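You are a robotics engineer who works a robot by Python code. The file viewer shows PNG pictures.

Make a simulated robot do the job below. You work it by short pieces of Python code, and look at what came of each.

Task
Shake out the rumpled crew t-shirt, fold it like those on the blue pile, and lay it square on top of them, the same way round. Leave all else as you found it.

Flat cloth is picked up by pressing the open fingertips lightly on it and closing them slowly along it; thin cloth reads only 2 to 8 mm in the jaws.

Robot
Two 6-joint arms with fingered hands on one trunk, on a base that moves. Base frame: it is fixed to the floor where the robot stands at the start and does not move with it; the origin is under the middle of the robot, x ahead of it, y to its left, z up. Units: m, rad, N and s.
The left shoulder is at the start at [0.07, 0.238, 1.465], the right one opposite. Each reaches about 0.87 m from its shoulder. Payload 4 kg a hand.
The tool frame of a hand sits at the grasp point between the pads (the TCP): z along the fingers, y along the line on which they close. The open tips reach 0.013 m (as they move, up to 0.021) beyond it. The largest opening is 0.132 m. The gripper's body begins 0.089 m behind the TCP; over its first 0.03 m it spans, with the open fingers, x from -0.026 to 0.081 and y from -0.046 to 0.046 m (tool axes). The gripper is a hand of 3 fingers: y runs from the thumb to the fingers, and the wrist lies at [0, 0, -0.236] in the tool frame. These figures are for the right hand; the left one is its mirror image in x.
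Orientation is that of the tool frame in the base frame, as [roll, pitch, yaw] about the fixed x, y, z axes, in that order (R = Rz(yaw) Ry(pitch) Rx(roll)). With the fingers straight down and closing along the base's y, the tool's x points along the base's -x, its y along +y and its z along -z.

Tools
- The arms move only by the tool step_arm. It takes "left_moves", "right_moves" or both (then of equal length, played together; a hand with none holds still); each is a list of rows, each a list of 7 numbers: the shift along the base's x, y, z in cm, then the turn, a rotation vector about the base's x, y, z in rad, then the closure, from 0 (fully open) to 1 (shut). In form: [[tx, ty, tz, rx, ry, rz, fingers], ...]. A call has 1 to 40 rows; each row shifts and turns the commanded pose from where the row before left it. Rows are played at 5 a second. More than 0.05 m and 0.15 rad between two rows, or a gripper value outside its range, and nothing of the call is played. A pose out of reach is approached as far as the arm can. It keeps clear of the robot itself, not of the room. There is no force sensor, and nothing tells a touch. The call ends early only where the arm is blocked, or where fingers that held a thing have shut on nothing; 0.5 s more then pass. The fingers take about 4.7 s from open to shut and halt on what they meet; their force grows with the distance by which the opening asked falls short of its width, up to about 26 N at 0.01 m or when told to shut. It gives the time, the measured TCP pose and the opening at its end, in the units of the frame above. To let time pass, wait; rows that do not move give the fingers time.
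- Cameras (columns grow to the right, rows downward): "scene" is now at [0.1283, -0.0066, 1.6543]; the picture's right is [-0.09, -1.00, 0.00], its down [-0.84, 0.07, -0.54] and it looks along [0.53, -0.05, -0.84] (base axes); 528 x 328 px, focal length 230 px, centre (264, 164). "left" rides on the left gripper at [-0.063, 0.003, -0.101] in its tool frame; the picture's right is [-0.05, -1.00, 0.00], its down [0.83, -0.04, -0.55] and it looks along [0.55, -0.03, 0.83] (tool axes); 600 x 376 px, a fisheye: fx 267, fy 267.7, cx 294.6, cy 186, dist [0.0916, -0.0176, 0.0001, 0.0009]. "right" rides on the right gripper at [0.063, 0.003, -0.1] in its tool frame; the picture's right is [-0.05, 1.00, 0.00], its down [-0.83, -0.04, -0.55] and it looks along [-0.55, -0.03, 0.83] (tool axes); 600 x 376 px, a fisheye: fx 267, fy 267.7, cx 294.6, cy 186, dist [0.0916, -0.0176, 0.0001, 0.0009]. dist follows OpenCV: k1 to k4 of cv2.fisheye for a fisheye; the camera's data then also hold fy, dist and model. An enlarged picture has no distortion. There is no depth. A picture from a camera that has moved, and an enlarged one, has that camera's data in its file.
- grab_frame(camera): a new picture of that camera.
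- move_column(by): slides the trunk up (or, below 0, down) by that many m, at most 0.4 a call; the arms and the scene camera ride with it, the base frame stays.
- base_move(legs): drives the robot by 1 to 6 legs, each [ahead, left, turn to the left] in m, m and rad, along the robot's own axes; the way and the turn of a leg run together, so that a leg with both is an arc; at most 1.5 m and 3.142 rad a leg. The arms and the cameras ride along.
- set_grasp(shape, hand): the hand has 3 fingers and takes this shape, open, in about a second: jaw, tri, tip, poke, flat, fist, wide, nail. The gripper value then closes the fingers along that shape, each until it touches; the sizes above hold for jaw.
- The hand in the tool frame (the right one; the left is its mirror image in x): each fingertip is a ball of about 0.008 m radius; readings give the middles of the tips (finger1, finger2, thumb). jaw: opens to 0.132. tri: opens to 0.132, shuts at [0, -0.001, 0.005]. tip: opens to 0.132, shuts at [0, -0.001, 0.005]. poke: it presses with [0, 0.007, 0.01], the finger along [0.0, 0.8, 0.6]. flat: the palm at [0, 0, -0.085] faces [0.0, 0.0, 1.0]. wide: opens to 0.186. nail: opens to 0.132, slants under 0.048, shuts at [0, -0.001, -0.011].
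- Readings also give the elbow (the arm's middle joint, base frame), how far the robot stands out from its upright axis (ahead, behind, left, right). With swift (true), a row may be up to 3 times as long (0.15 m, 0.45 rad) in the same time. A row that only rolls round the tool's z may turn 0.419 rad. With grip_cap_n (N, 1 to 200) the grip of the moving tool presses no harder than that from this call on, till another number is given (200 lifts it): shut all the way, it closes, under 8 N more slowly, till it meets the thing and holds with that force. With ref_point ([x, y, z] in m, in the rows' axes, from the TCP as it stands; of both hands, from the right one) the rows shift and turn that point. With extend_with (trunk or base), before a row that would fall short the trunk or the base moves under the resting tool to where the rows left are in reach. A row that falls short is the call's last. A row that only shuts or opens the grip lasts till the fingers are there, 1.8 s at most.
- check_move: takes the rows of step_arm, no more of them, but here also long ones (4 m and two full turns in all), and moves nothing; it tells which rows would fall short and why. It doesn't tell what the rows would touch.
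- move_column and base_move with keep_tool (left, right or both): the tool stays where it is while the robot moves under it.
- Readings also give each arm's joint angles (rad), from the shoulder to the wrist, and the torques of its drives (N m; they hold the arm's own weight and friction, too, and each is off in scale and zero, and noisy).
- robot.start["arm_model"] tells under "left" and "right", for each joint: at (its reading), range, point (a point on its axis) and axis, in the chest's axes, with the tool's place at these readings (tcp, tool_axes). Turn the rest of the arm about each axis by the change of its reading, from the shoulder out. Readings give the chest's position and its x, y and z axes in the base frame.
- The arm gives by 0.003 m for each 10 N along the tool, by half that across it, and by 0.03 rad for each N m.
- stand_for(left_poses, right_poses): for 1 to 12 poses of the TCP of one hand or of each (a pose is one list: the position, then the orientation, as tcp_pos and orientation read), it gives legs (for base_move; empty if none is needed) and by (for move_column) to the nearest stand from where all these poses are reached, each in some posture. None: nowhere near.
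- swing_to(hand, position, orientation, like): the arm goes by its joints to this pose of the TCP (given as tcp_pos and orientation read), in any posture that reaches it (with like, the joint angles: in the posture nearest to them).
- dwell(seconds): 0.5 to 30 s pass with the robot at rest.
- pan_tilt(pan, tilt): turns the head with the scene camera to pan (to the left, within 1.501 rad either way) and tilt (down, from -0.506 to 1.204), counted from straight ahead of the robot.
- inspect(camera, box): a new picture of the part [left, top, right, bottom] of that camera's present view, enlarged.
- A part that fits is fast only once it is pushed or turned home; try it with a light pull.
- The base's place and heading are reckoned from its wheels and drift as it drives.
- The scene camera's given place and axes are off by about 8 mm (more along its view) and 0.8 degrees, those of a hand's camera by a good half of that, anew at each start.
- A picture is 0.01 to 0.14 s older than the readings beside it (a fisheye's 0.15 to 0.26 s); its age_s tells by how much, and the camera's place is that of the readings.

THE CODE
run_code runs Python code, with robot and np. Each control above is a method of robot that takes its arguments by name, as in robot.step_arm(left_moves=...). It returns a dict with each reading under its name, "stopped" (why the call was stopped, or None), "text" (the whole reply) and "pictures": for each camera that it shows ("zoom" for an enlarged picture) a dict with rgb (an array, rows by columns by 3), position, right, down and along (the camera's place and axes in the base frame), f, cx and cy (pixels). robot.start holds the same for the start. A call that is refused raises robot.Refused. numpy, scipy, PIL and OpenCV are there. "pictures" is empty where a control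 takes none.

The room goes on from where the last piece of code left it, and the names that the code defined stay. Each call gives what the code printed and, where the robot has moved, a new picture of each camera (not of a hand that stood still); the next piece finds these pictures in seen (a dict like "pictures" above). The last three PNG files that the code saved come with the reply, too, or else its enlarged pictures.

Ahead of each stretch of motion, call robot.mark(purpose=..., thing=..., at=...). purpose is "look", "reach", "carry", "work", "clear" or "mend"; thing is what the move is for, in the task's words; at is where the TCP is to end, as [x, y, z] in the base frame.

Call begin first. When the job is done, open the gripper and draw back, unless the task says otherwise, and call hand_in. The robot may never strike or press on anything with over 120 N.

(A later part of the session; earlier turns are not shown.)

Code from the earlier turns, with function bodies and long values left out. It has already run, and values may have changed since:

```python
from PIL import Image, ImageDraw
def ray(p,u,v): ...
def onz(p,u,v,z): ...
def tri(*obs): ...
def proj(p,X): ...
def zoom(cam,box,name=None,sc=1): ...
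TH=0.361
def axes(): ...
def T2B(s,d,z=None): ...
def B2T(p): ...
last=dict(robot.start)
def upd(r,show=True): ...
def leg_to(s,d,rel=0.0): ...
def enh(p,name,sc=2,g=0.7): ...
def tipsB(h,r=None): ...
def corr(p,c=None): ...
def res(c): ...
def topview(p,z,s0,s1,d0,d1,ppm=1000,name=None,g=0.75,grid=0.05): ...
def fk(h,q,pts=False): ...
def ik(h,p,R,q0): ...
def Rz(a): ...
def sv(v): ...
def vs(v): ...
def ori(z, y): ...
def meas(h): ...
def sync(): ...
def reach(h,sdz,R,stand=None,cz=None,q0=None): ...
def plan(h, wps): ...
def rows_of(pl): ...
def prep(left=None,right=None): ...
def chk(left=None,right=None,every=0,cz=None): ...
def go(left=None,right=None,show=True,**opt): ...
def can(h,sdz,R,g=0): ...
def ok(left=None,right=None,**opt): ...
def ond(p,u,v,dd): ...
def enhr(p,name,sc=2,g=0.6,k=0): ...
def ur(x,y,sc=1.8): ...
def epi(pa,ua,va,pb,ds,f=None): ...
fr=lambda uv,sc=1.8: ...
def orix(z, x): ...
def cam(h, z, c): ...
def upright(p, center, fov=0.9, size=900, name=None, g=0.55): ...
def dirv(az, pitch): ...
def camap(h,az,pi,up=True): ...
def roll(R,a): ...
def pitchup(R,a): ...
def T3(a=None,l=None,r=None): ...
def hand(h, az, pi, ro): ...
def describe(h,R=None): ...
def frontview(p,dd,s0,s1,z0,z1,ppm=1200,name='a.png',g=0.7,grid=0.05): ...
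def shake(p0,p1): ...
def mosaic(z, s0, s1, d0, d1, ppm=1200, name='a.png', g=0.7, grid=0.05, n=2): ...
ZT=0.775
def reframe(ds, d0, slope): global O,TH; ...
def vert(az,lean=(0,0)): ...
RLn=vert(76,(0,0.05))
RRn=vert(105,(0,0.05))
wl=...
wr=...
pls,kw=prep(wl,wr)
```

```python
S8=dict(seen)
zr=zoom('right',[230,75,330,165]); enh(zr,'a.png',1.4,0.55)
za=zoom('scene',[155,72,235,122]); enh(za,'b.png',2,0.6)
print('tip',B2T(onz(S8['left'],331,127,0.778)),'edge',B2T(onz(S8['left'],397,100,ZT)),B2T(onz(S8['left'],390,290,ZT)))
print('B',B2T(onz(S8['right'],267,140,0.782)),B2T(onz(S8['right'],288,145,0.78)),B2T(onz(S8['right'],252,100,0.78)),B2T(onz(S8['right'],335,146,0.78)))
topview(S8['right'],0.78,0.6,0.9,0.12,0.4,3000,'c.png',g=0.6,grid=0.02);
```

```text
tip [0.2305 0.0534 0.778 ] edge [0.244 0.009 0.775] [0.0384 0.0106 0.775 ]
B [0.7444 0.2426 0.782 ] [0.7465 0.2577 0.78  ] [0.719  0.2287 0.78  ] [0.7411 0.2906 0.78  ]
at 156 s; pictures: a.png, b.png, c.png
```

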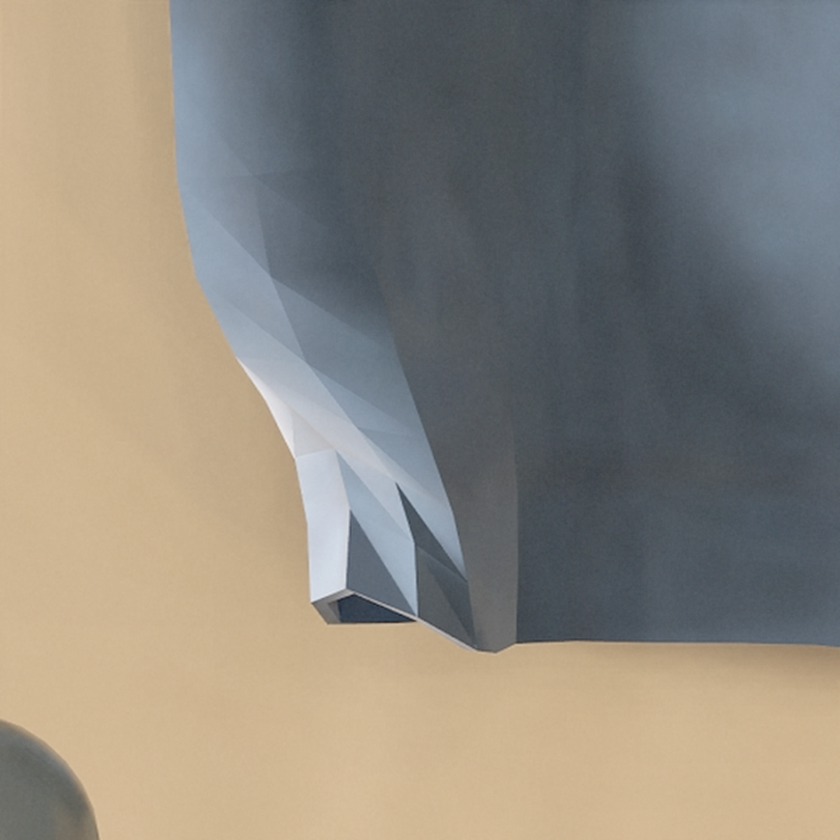

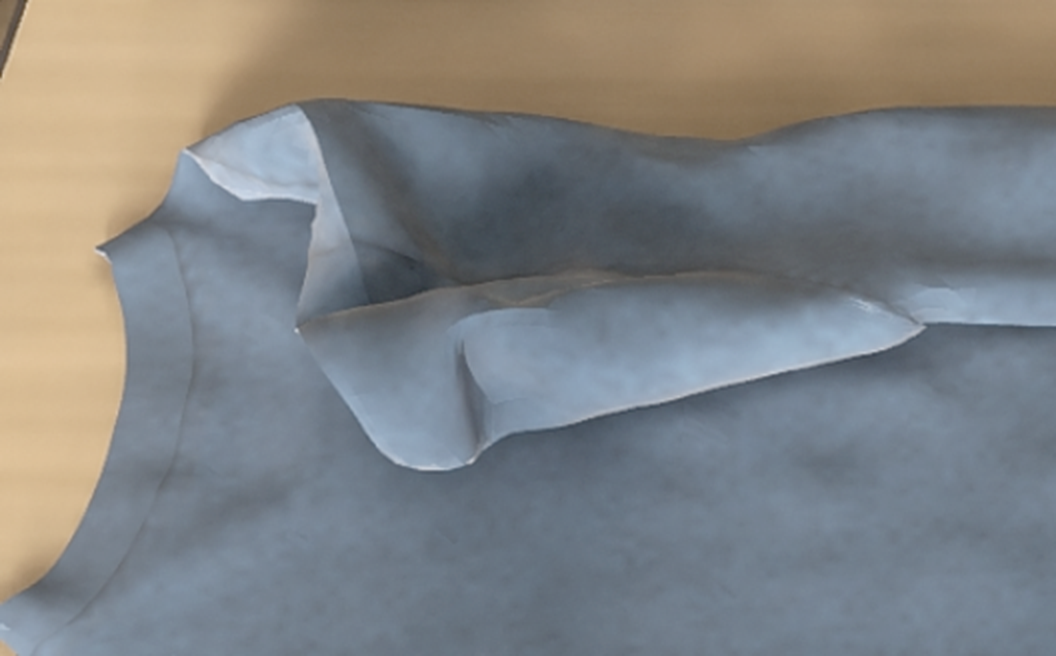

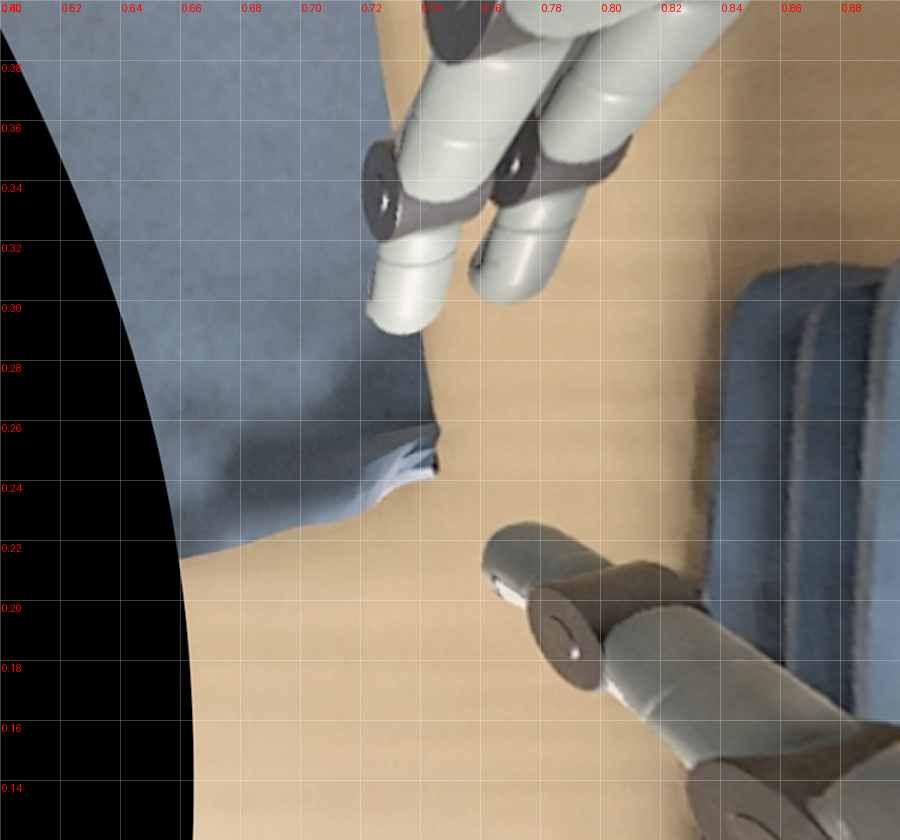

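```python
for h,n in(('left','a.png'),('right','b.png')):
    z=zoom(h,[180,90,400,230]); uv=proj(z,tipsB(h)); im=Image.fromarray(z['rgb']).resize((1200,1200),Image.LANCZOS); dr=ImageDraw.Draw(im)
    for (u,v),X in zip(uv*2,tipsB(h)):
        r=2*z['f']*0.008/np.linalg.norm(X-z['position']); dr.ellipse([u-r,v-r,u+r,v+r],outline=(255,0,0),width=2)
    im.crop((0,200,1200,1000)).save(n); print(h,uv*2,z['f'])
```

```text
left [[290.3469 531.9095]
 [318.7466 763.2902]
 [976.4141 694.8697]] 673.6
right [[966.0147 541.9731]
 [953.7098 770.4272]
 [292.0597 695.7797]] 673.6
at 156 s; pictures: a.png, b.png
```

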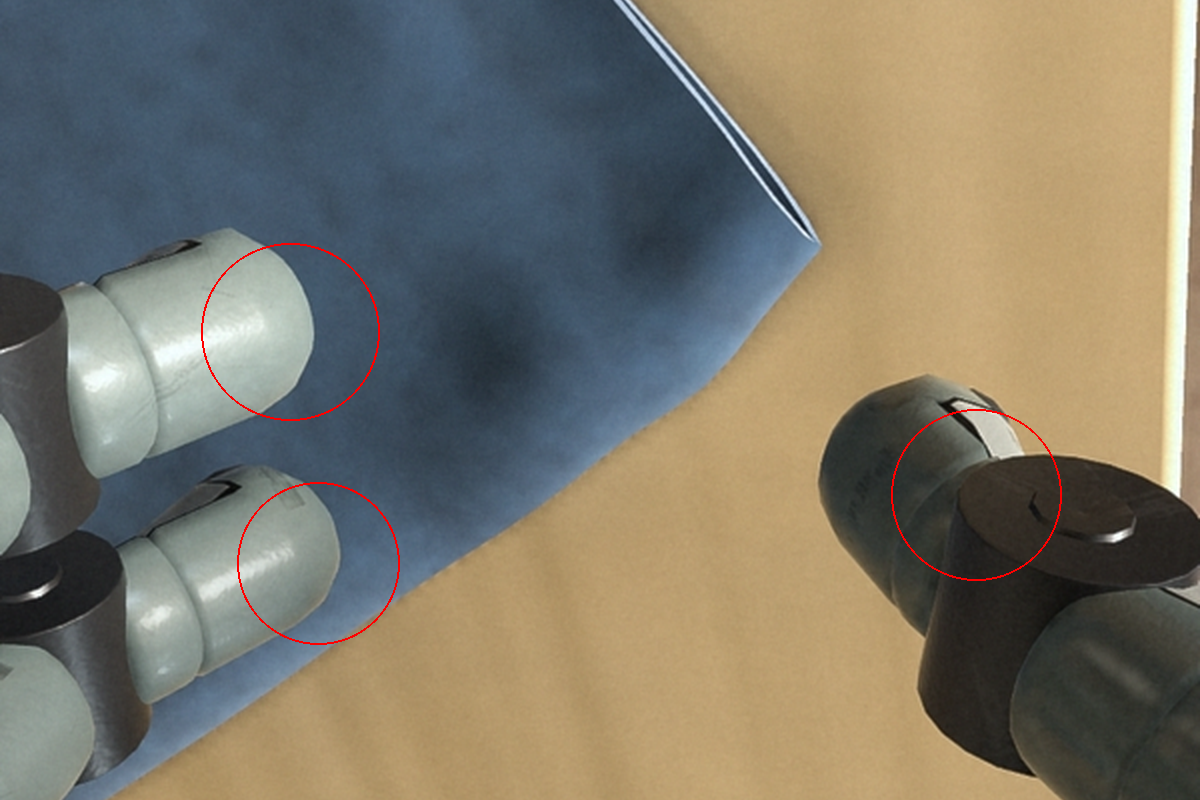

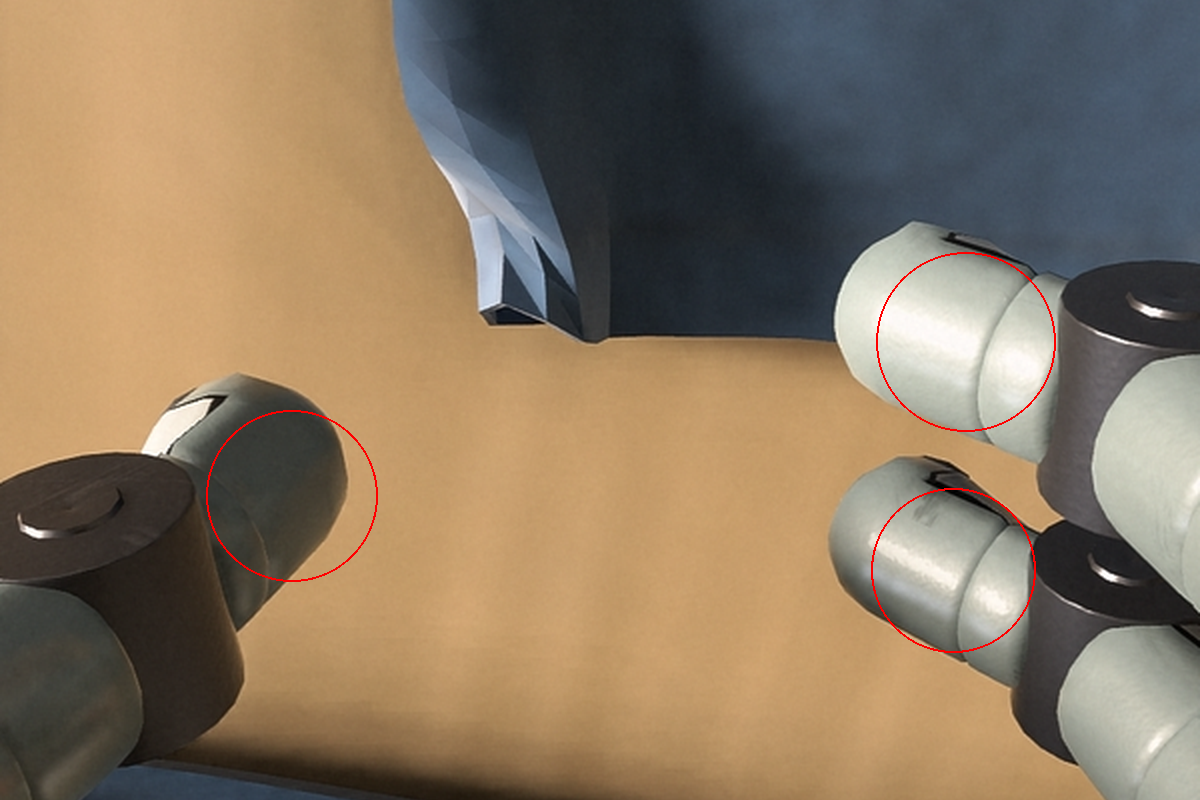

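```python
HC={'left':np.array([-0.004,0.012,0,0.0045,0.0015,0]),'right':np.array([-0.004,0.007,0,0.0025,0.0015,0])}
def hc(p,h): return corr(p,HC[h])
print(B2T(onz(hc(S8['left'],'left'),331,127,0.778)),B2T(onz(hc(S8['right'],'right'),252,100,0.78)))
wl=[(4,(0.2315,0.057,0.80),RLn,0.66),(2,(0.2315,0.057,0.788),RLn,0.66)]
wr=[(4,(0.719,0.240,0.80),RRn,0.66),(2,(0.719,0.240,0.788),RRn,0.66)]
if ok(wl,wr): go(wl,wr)
for h in('left','right'): print(B2T(tipsB(h)),last[h+'_fingertips'],last[h+'_joint torques'])
```

```text
[0.2275 0.0472 0.778 ] [0.7206 0.2326 0.78  ]
t 158.0 stopped None
left sdz [0.2313 0.056  0.7949] gap 0.0451 q [-0.059, 0.035, 0.0, 1.969, 0.035, -1.862, -0.232]
right sdz [0.7189 0.2396 0.7954] gap 0.0451 q [0.518, 0.01, 0.0, 1.206, 0.01, -1.681, -0.265]
robot sd [ 0.4796 -0.3424] rel head -0.0 chest z 1.2758
left err [-0.0002 -0.001   0.0069] 0.003
right err [-0.0001 -0.0004  0.0074] 0.006
[[0.2509 0.0831 0.7904]
 [0.2265 0.088  0.7904]
 [0.2248 0.0258 0.7914]] [[-0.0125, 0.0308, 0.0057], [0.0123, 0.0296, 0.006], [-0.001, -0.031, 0.0021]] [2.52, 0.36, 0.18, 1.42, -0.08, 0.51, 0.01]
[[0.6993 0.2653 0.7918]
 [0.722  0.2724 0.7921]
 [0.7264 0.2104 0.7902]] [[0.0123, 0.0298, 0.0048], [-0.0115, 0.0307, 0.0048], [0.0005, -0.0303, 0.0039]] [8.82, -0.06, -0.22, 1.82, -0.07, 0.65, -0.03]
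at 158 s; pictures: scene, right, left
```

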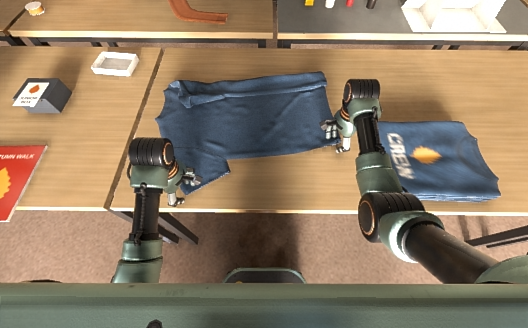

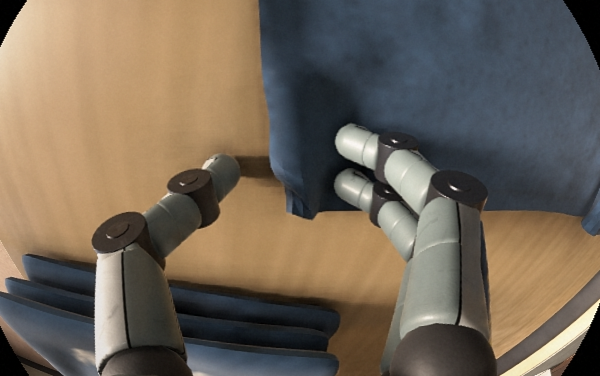

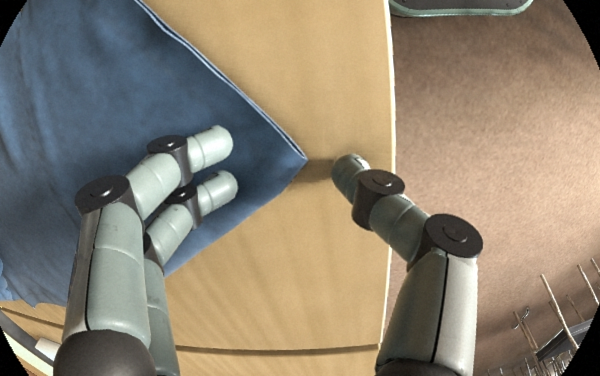

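```python
wl=[(1,(0.2315,0.057,0.7915),None,0.66),(9,(0.2335,0.066,0.7905),None,1.0),(3,None,None,1.0)]
wr=[(1,(0.719,0.240,0.792),None,0.66),(9,(0.7165,0.249,0.791),None,1.0),(3,None,None,1.0)]
go(wl,wr)
for h in('left','right'): print(last[h+'_fingertips'])
```

```text
t 161.5 stopped None
left sdz [0.2332 0.0648 0.7928] gap 0.0078 q [-0.044, 0.028, 0.0, 1.95, 0.028, -1.852, -0.236]
right sdz [0.7167 0.2485 0.7936] gap 0.0067 q [0.538, 0.005, 0.0, 1.173, 0.009, -1.66, -0.265]
robot sd [ 0.4796 -0.3422] rel head -0.0 chest z 1.2754
left err [-0.0003 -0.0012  0.0023] 0.003
right err [ 0.0002 -0.0005  0.0026] 0.006
[[-0.0127, 0.0068, 0.003], [0.0121, 0.0071, 0.003], [0.0002, -0.0041, -0.0001]]
[[0.0115, 0.0084, 0.0029], [-0.0128, 0.0081, 0.0035], [-0.0001, -0.0053, 0.0011]]
at 162 s; pictures: scene, right, left
```

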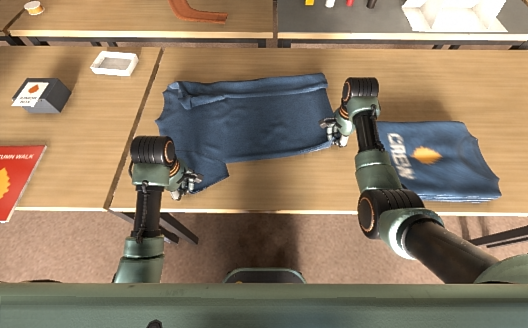

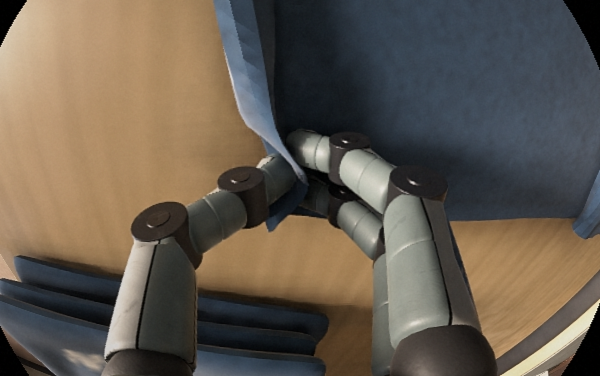

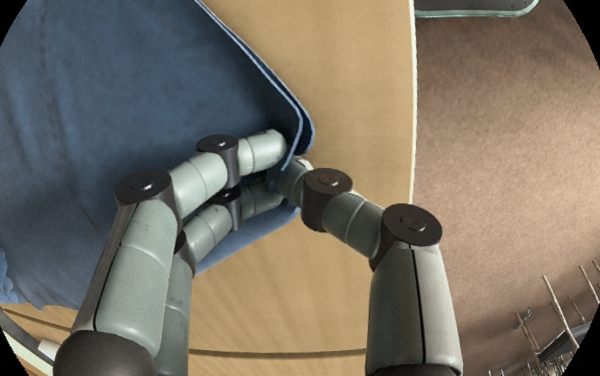

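```python
wl=[(2,(0.2335,0.066,0.805),None,1),(5,(0.23,0.045,0.812),vert(78,(0,0.2)),1)]
wr=[(2,(0.717,0.245,0.805),None,1),(5,(0.727,0.16,0.812),vert(97,(0,0.2)),1)]
robot.mark(purpose='work',thing='crew t-shirt (smooth it)',at=list(T2B(0.727,0.16,0.812)))
if ok(wl,wr): go(wl,wr)
mosaic(0.783,-0.03,0.9,-0.05,0.7,1200);
```

```text
t 163.5 stopped None
left sdz [0.2297 0.0435 0.8126] gap 0.0063 q [-0.202, 0.063, 0.0, 2.152, 0.061, -1.751, -0.176]
right sdz [0.7269 0.1593 0.8132] gap 0.0059 q [0.148, 0.044, 0.0, 1.778, 0.047, -1.728, -0.108]
robot sd [ 0.4796 -0.3424] rel head -0.0 chest z 1.2753
left err [-0.0003 -0.0015  0.0006] 0.004
right err [-0.0001 -0.0007  0.0012] 0.005
at 164 s; pictures: scene, right, left, a.png
```

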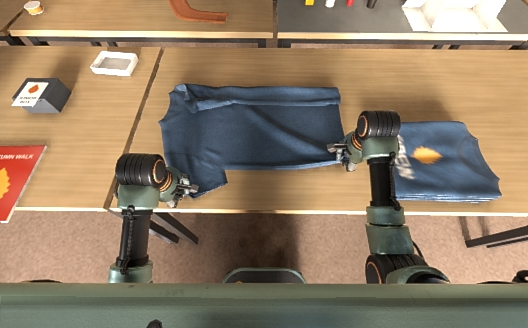

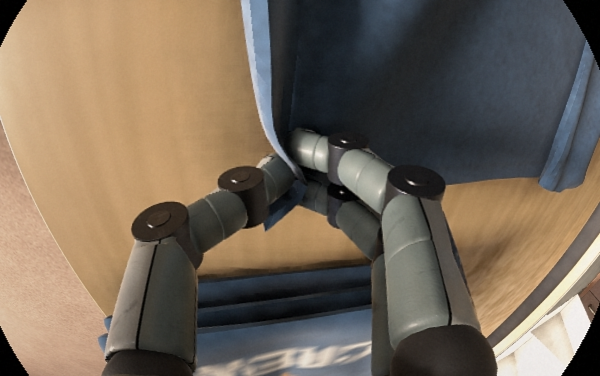

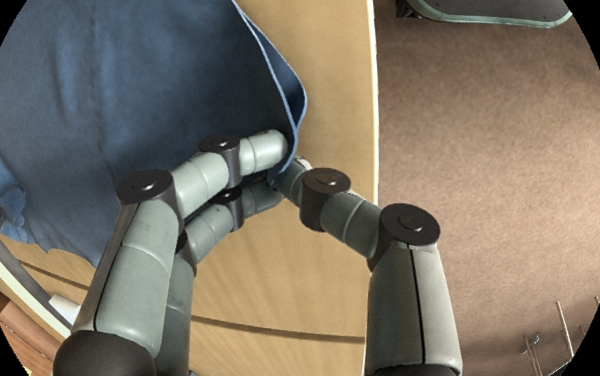

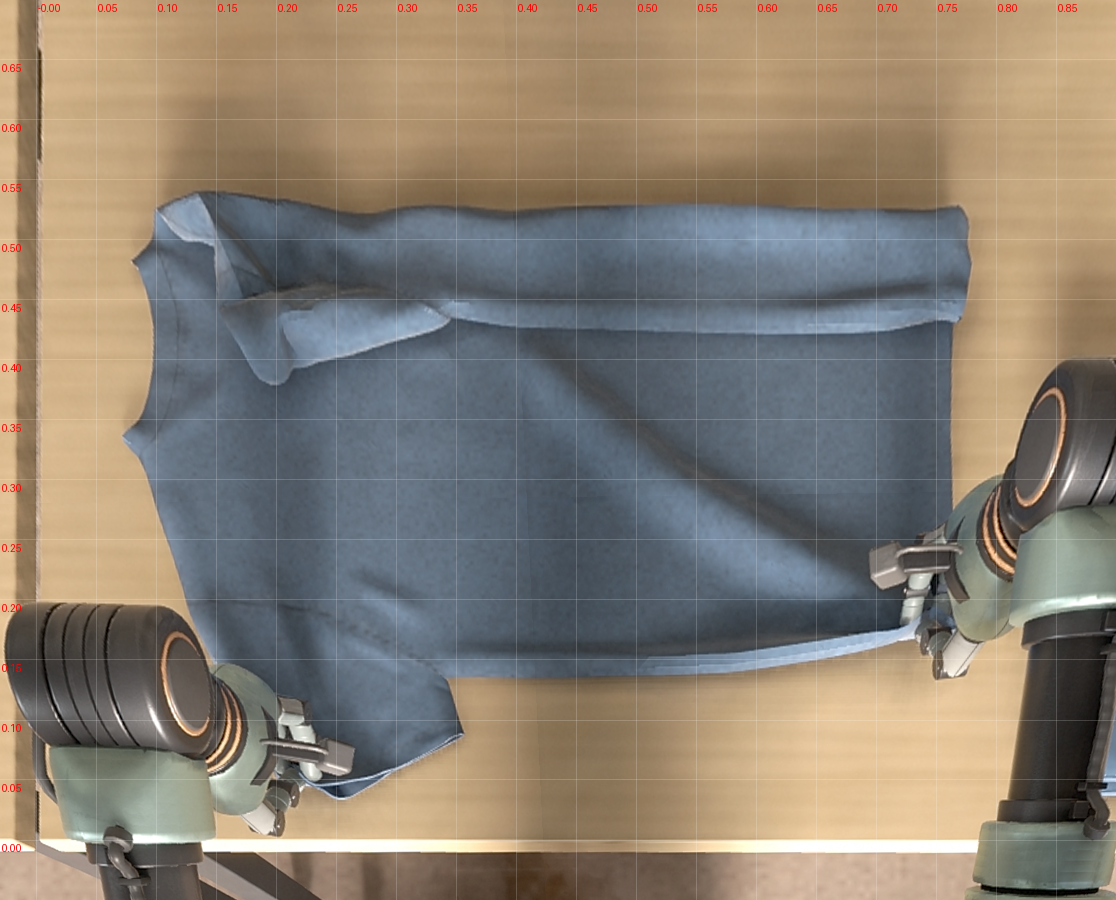

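```python
robot.mark(purpose='carry',thing='crew t-shirt (draw it nearer)',at=list(T2B(0.21,-0.125,0.812)))
upd(robot.base_move(legs=[leg_to(0.46,-0.51)])); sync()
mosaic(0.783,-0.03,0.9,-0.2,0.55,1200);
```

```text
t 166.1 stopped None
left sdz [ 0.2097 -0.1235  0.812 ] gap 0.0063 q [-0.202, 0.063, 0.0, 2.152, 0.061, -1.752, -0.178]
right sdz [ 0.7069 -0.0087  0.8122] gap 0.0059 q [0.15, 0.044, 0.0, 1.777, 0.047, -1.73, -0.11]
robot sd [ 0.4558 -0.5093] rel head 0.005 chest z 1.2753
at 166 s; pictures: scene, right, left, a.png
```

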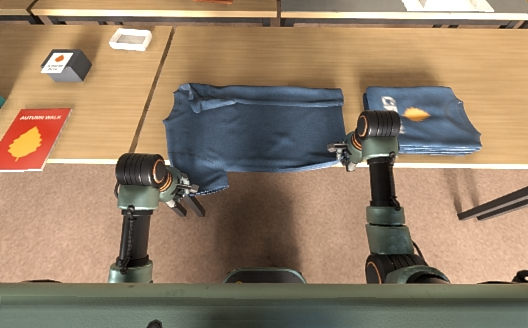

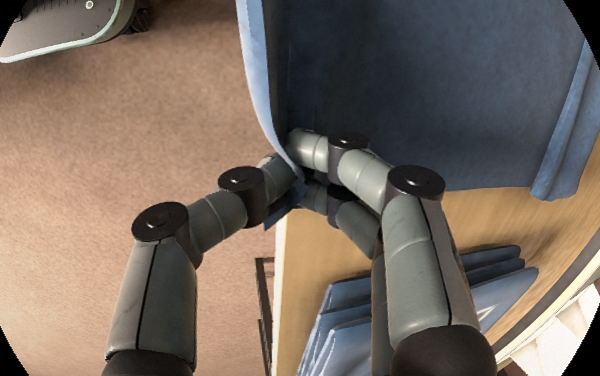

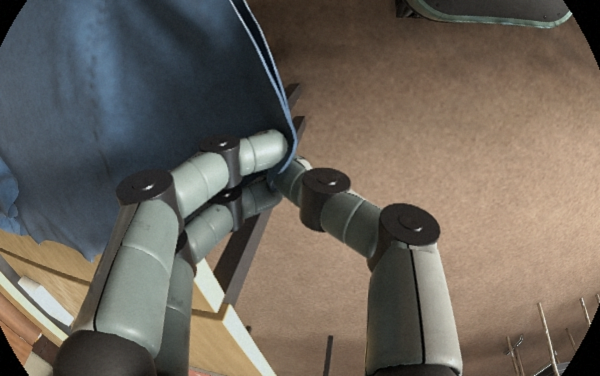

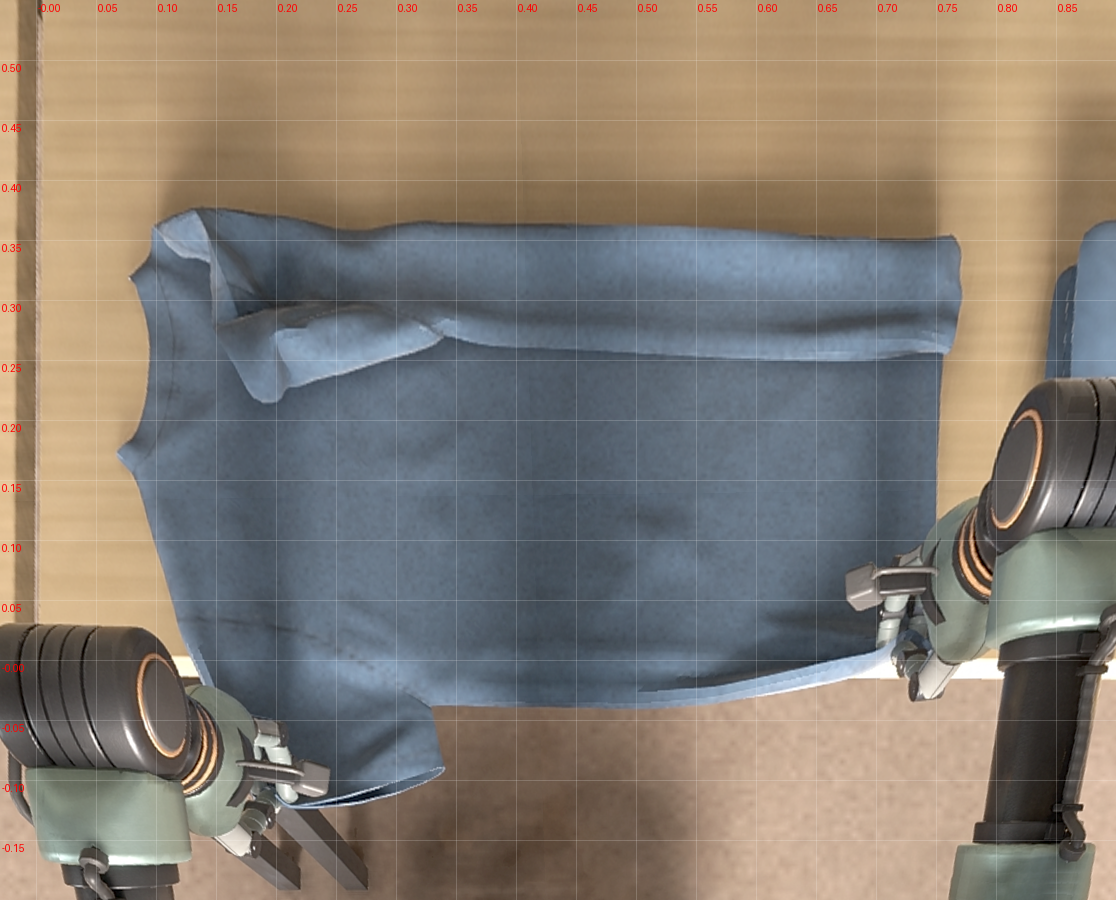

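```python
wl=[(4,(0.211,-0.085,0.89),vert(82,(0,0.3)),1),(4,(0.215,0.02,0.935),vert(86,(0,0.3)),1),(5,(0.22,0.135,0.895),vert(88,(0,0.25)),1)]
wr=[(4,(0.707,-0.008,0.825),None,1),(4,(0.708,-0.005,0.84),vert(93,(0,0.15)),1),(5,(0.71,-0.005,0.845),vert(90,(0,0.1)),1)]
pls,kw=prep(wl,wr); print(np.linalg.norm(pls['left'][0]-pls['right'][0],axis=1).round(3))
robot.mark(purpose='work',thing='crew t-shirt (fold the near side)',at=list(T2B(0.225,0.31,0.82)))
if ok(wl,wr):
    go(wl,wr)
    x,y,a=last['robot x, y, heading']; s0,d0=B2T(np.array([x,y]))
    upd(robot.base_move(legs=[leg_to(s0,d0+0.145,a-TH)])); sync()
    mosaic(0.785,-0.03,0.9,-0.1,0.55,1200);
```

```text
[0.51  0.51  0.509 0.507 0.506 0.505 0.503 0.503 0.503 0.503 0.505 0.507
 0.509 0.512]
t 169.5 stopped None
left sdz [0.2201 0.1348 0.8946] gap 0.0059 q [0.623, -0.002, 0.0, 1.34, -0.003, -1.717, -0.038]
right sdz [ 0.7101 -0.0048  0.8451] gap 0.0059 q [0.257, 0.052, 0.0, 1.759, 0.054, -1.911, 0.01]
robot sd [ 0.4558 -0.5093] rel head 0.005 chest z 1.2753
left err [ 0.0001 -0.0002 -0.0004] 0.002
right err [0.0001 0.0002 0.0001] 0.002
t 171.6 stopped None
left sdz [0.222  0.2808 0.8951] gap 0.0056 q [0.621, -0.002, 0.0, 1.344, -0.003, -1.716, -0.038]
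right sdz [0.7116 0.1398 0.8455] gap 0.0059 q [0.257, 0.051, 0.0, 1.759, 0.054, -1.911, 0.01]
robot sd [ 0.4572 -0.3664] rel head -0.004 chest z 1.2753
at 173 s; pictures: scene, right, left, a.png
```

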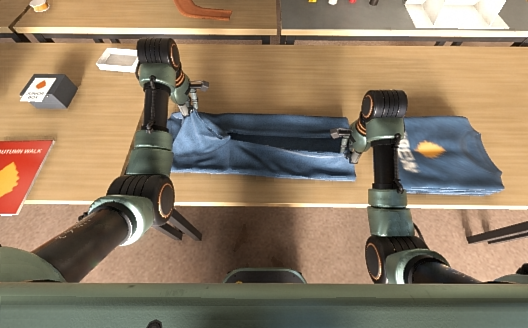

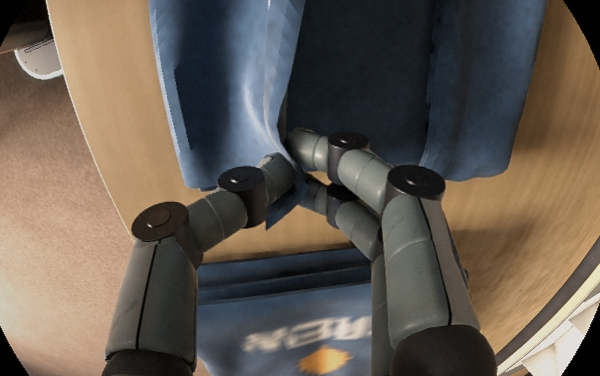

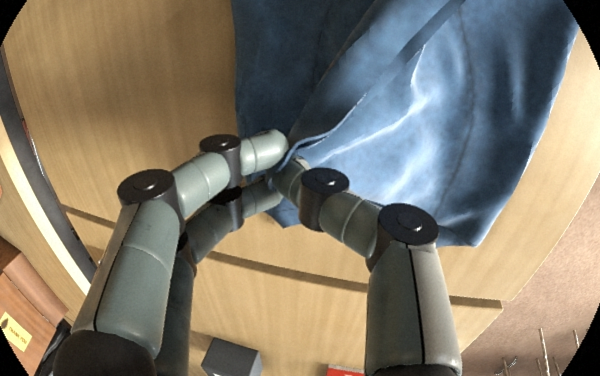

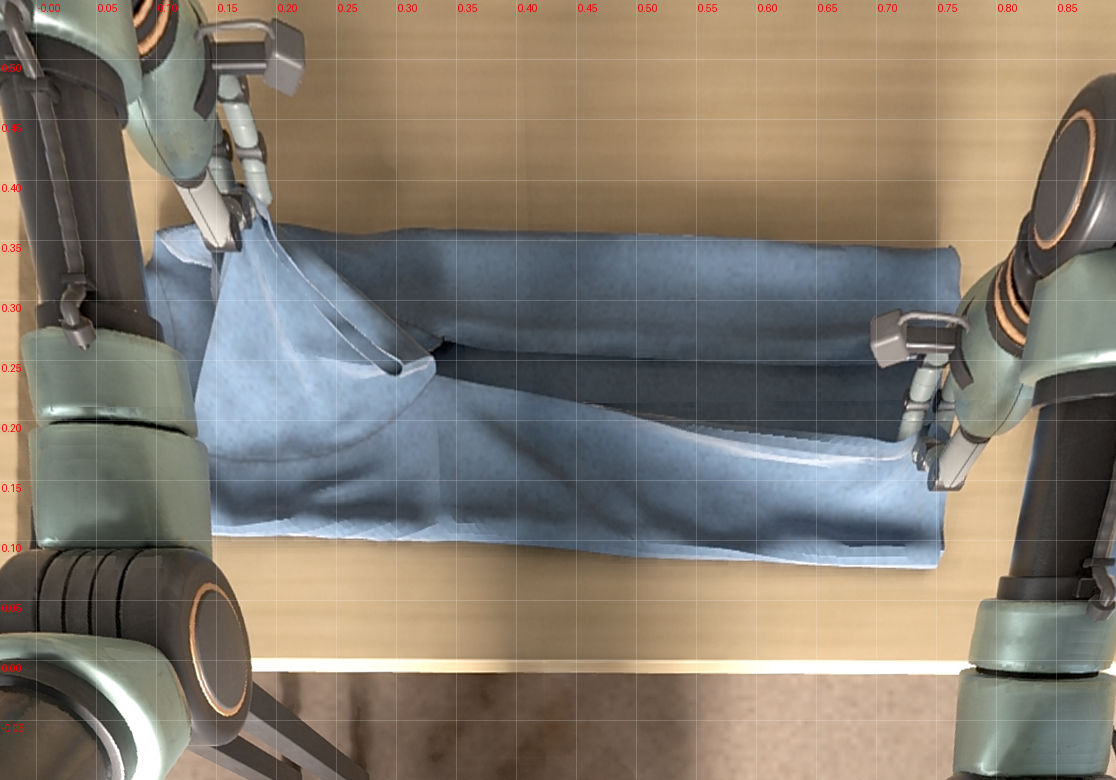

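```python
wl=[(6,(0.222,0.283,0.822),vert(88,(0,0.16)),1)]
wr=[(6,(0.715,0.148,0.803),vert(90,(0,-0.05)),1)]
if ok(wl,wr): go(wl,wr)
mosaic(0.785,-0.03,0.9,-0.1,0.55,1200);
topview(hc(seen['left'] if False else robot.grab_frame(camera='left')['pictures']['left'],'left'),0.785,0.0,0.4,0.02,0.42,2200,'b.png',g=0.65);
```

```text
t 177.1 stopped None
left sdz [0.222  0.2835 0.8213] gap 0.0052 q [0.661, -0.003, 0.0, 1.054, -0.007, -1.557, -0.028]
right sdz [0.7151 0.1484 0.8027] gap 0.0059 q [0.354, 0.051, 0.0, 1.487, 0.049, -1.885, -0.003]
robot sd [ 0.4572 -0.3664] rel head -0.004 chest z 1.2753
left err [-0.      0.0005 -0.0007] 0.005
right err [ 0.0001  0.0004 -0.0003] 0.002
at 178 s; pictures: scene, right, left, a.png, b.png
```

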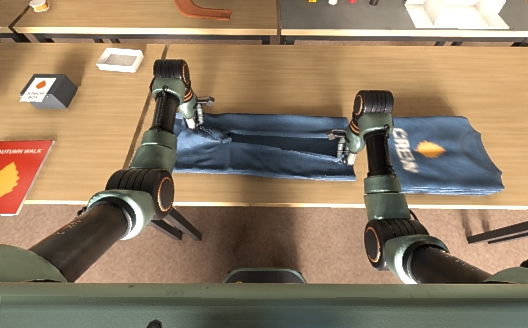

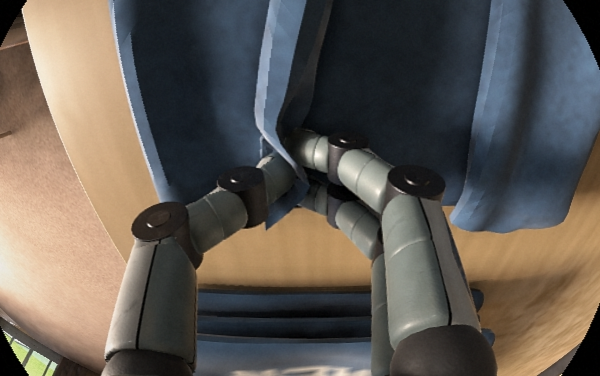

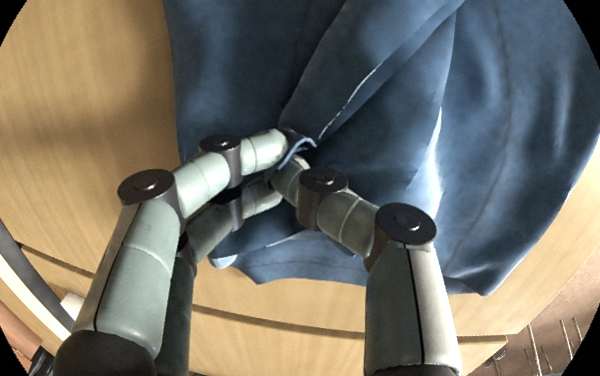

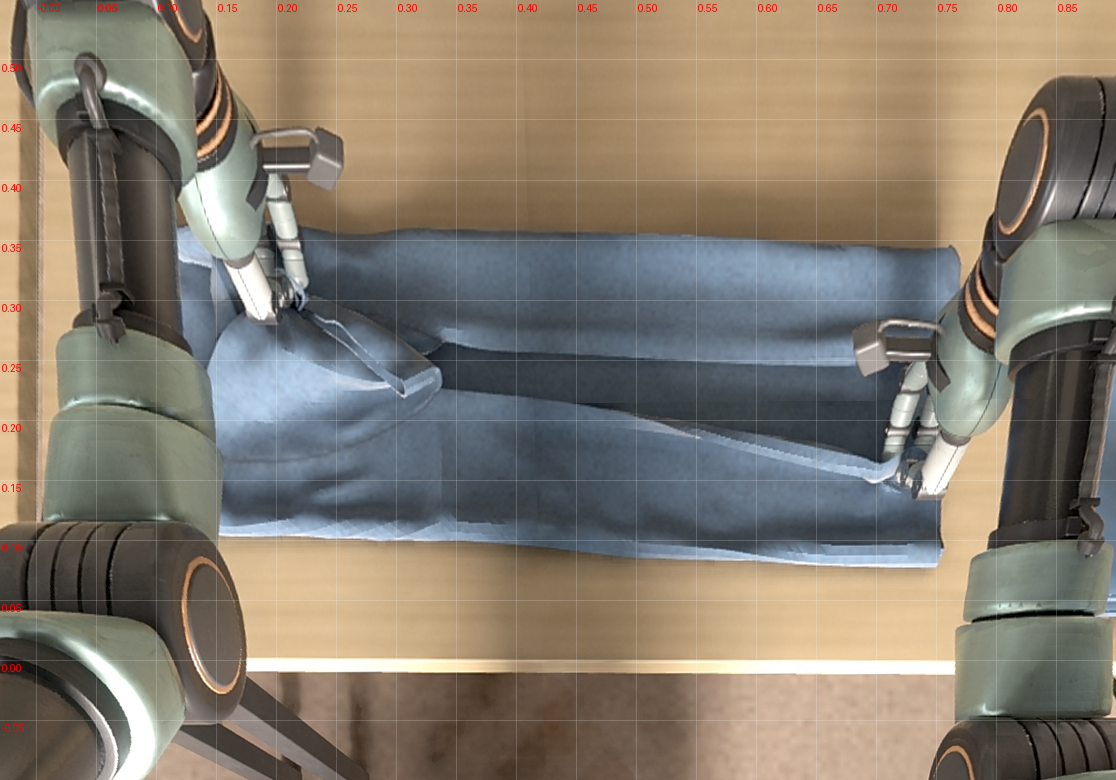

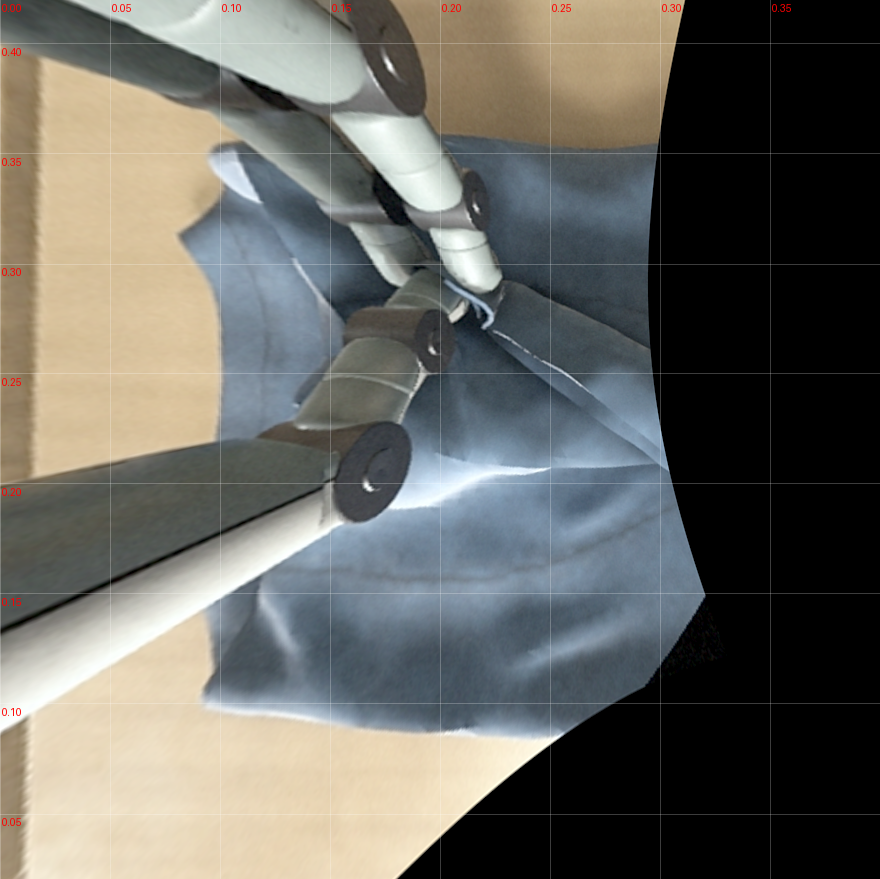

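```python
wl=[(3,(0.222,0.298,0.822),None,1),(4,(0.222,0.318,0.828),None,0.68),(5,(0.235,0.325,0.89),vert(88,(0,0.25)),0.62)]
wr=[(3,(0.715,0.151,0.803),None,1),(4,(0.715,0.172,0.808),None,0.68),(5,(0.715,0.185,0.88),vert(90,(0,0.15)),0.62)]
robot.mark(purpose='clear',thing='crew t-shirt (near fold)',at=list(T2B(0.235,0.325,0.89)))
if ok(wl,wr): go(wl,wr)
mosaic(0.785,-0.03,0.9,-0.1,0.55,1200);
```

```text
t 181.3 stopped None
left sdz [0.235  0.3248 0.8903] gap 0.0492 q [0.777, -0.028, 0.0, 1.061, -0.028, -1.588, -0.021]
right sdz [0.7157 0.1853 0.8798] gap 0.0485 q [0.393, 0.059, 0.0, 1.676, 0.061, -1.916, 0.007]
robot sd [ 0.4572 -0.3664] rel head -0.004 chest z 1.2753
left err [-0.     -0.0002  0.0003] 0.003
right err [ 0.0007  0.0003 -0.0002] 0.003
at 181 s; pictures: scene, right, left, a.png
```

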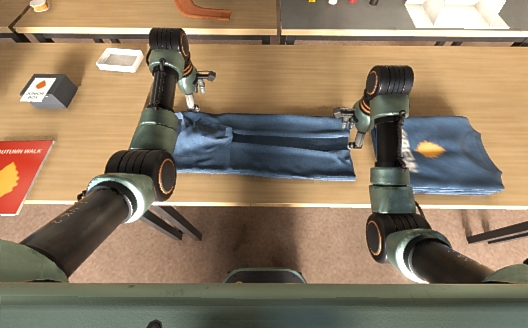

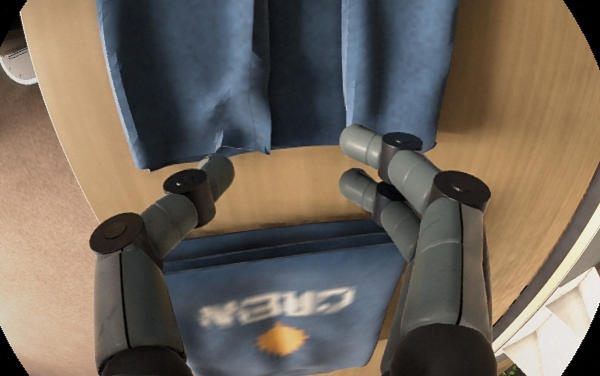

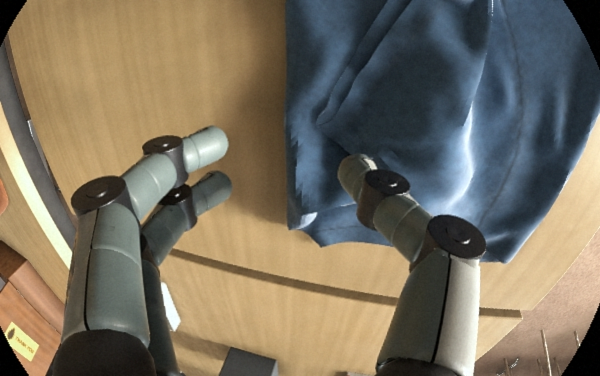

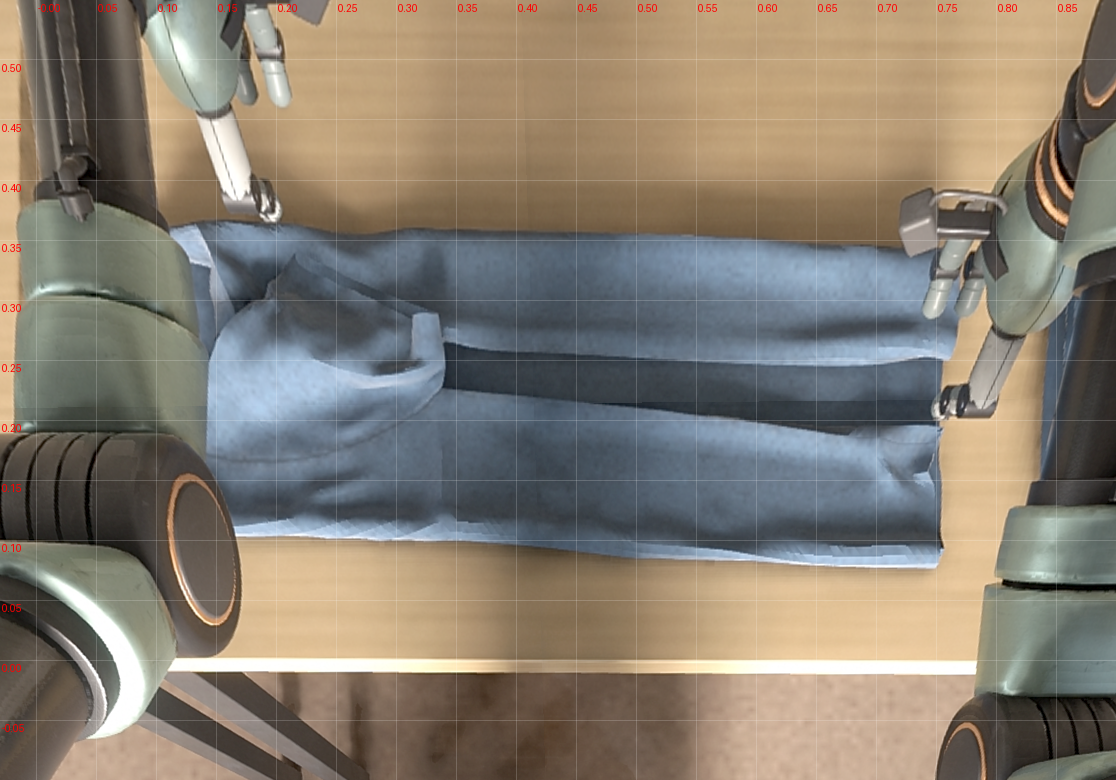

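```python
def q2pose(h,q):
    p,R=fk(h,q); c=np.array(last['chest position']); A=np.array(last['chest axes']).T
    return B2T(c+A@p),A@R
def canq(h,qs):
    w=[(1,)+(tuple(q2pose(h,q)[0]),q2pose(h,q)[1],0.6) for q in qs]
    pls,kw=prep(**{h:w}); t=robot.check_move(**kw)['text']
    return t.split('\n')[0]
import re
for j1,j4 in [(0.0,1.9),(0.2,1.6),(0.4,1.35),(0.55,1.1),(0.7,0.9),(0.7,1.5),(0.9,0.9)]:
    j6=-(j1+j4)+0.3; j6=max(j6,-1.9)
    qs=[[j1,j2,0,j4,j2,j6,0] for j2 in np.arange(0,-0.39,-0.03)]
    out=[]
    for h in('left','right'):
        t=canq(h,qs); m=re.search(r'row (\d+)',t)
        k=int(m.group(1)) if m else len(qs)+1
        qq=qs[max(0,k-2)]; out.append((round(qq[1],2),fk(h,qq,True)[2][5].round(3),t[t.find('(row'):][:45]))
    print(j1,j4,out)
```

```text
0.0 1.9 [(np.float64(-0.18), array([ 0.406,  0.194, -0.242]), "(row 8: the arm would meet the robot's body; "), (np.float64(-0.18), array([ 0.405, -0.193, -0.242]), "(row 8: the arm would meet the robot's body; ")]
0.2 1.6 [(np.float64(-0.15), array([ 0.474,  0.187, -0.26 ]), "(row 7: the arm would meet the robot's body; "), (np.float64(-0.15), array([ 0.474, -0.187, -0.261]), "(row 7: the arm would meet the robot's body; ")]
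0.4 1.35 [(np.float64(-0.18), array([ 0.533,  0.163, -0.249]), "(row 8: the arm would meet the robot's body; "), (np.float64(-0.18), array([ 0.533, -0.163, -0.249]), "(row 8: the arm would meet the robot's body; ")]
0.55 1.1 [(np.float64(-0.24), array([ 0.57 ,  0.121, -0.249]), "(row 10: the arm would meet the robot's body;"), (np.float64(-0.24), array([ 0.57 , -0.121, -0.249]), "(row 10: the arm would meet the robot's body;")]
0.7 0.9 [(np.float64(-0.27), array([ 0.6  ,  0.094, -0.23 ]), "(row 11: the arm would meet the robot's body;"), (np.float64(-0.27), array([ 0.6  , -0.093, -0.23 ]), "(row 11: the arm would meet the robot's body;")]
0.7 1.5 [(np.float64(-0.27), array([ 0.56 ,  0.138, -0.052]), "(row 11: the arm would meet the robot's body;"), (np.float64(-0.27), array([ 0.56 , -0.138, -0.053]), "(row 11: the arm would meet the robot's body;")]
0.9 0.9 [(np.float64(-0.33), array([ 0.628,  0.063, -0.113]), "(row 13: the arm would meet the robot's body;"), (np.float64(-0.33), array([ 0.628, -0.063, -0.113]), "(row 13: the arm would meet the robot's body;")]
at 181 s; pictures: scene
```

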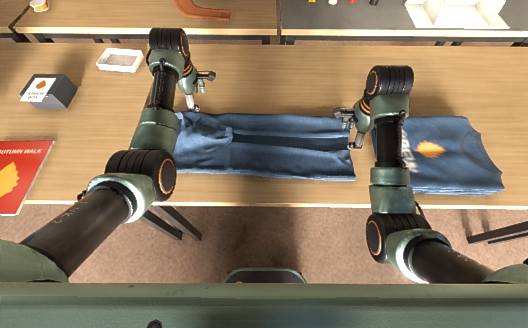

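```python
def j2lim(j1): return float(np.interp(j1,[-1,0.2,0.4,0.55,0.7,0.9,1.2],[-0.15,-0.15,-0.175,-0.225,-0.265,-0.32,-0.36]))
def feas(h,P,R,stand,cz,q0=None):
    q,e=reach(h,P,R,stand=stand,cz=cz,q0=q0 or [0.5,0,0,1.2,0.2,-1.5,0])
    m=min(q[1]-j2lim(q[0]),(q[3]-0.35)*0.3,(q[5]+1.97)*0.5,2.95-abs(q[6]))
    return (m if e<1e-3 else -1-e),q
best=[]
for phi in (40,50,60):
  for dr in (-0.14,-0.18,-0.22):
    for yoff in (-0.03,0,0.03,0.06):
      ph=np.radians(phi)
      # midpoint at lateral offset yoff
      dd=0.21-dr; ds=(dd*np.sin(ph)+yoff)/np.cos(ph); st=(0.738+ds,dr,ph)
      for cz in (1.275,):
        L=None
        for ld in np.arange(0,0.75,0.1):
            m,q=feas('left',(0.735,0.118,0.795),vert(180,(-0.15,ld)),st,cz)
            if m>0.02: L=(round(ld,1),q.round(2)); break
        Rr=None
        for ld in (0,-0.1,0.1,-0.2,0.2,-0.3,0.3,0.4):
            m,q=feas('right',(0.742,0.303,0.795),vert(180,(-0.15,ld)),st,cz)
            if m>0.02: Rr=(ld,q.round(2)); break
        if L and Rr: print(phi,dr,yoff,round(st[0],3),L,Rr)
```

```text
at 181 s; pictures: none, as the robot has not moved
```

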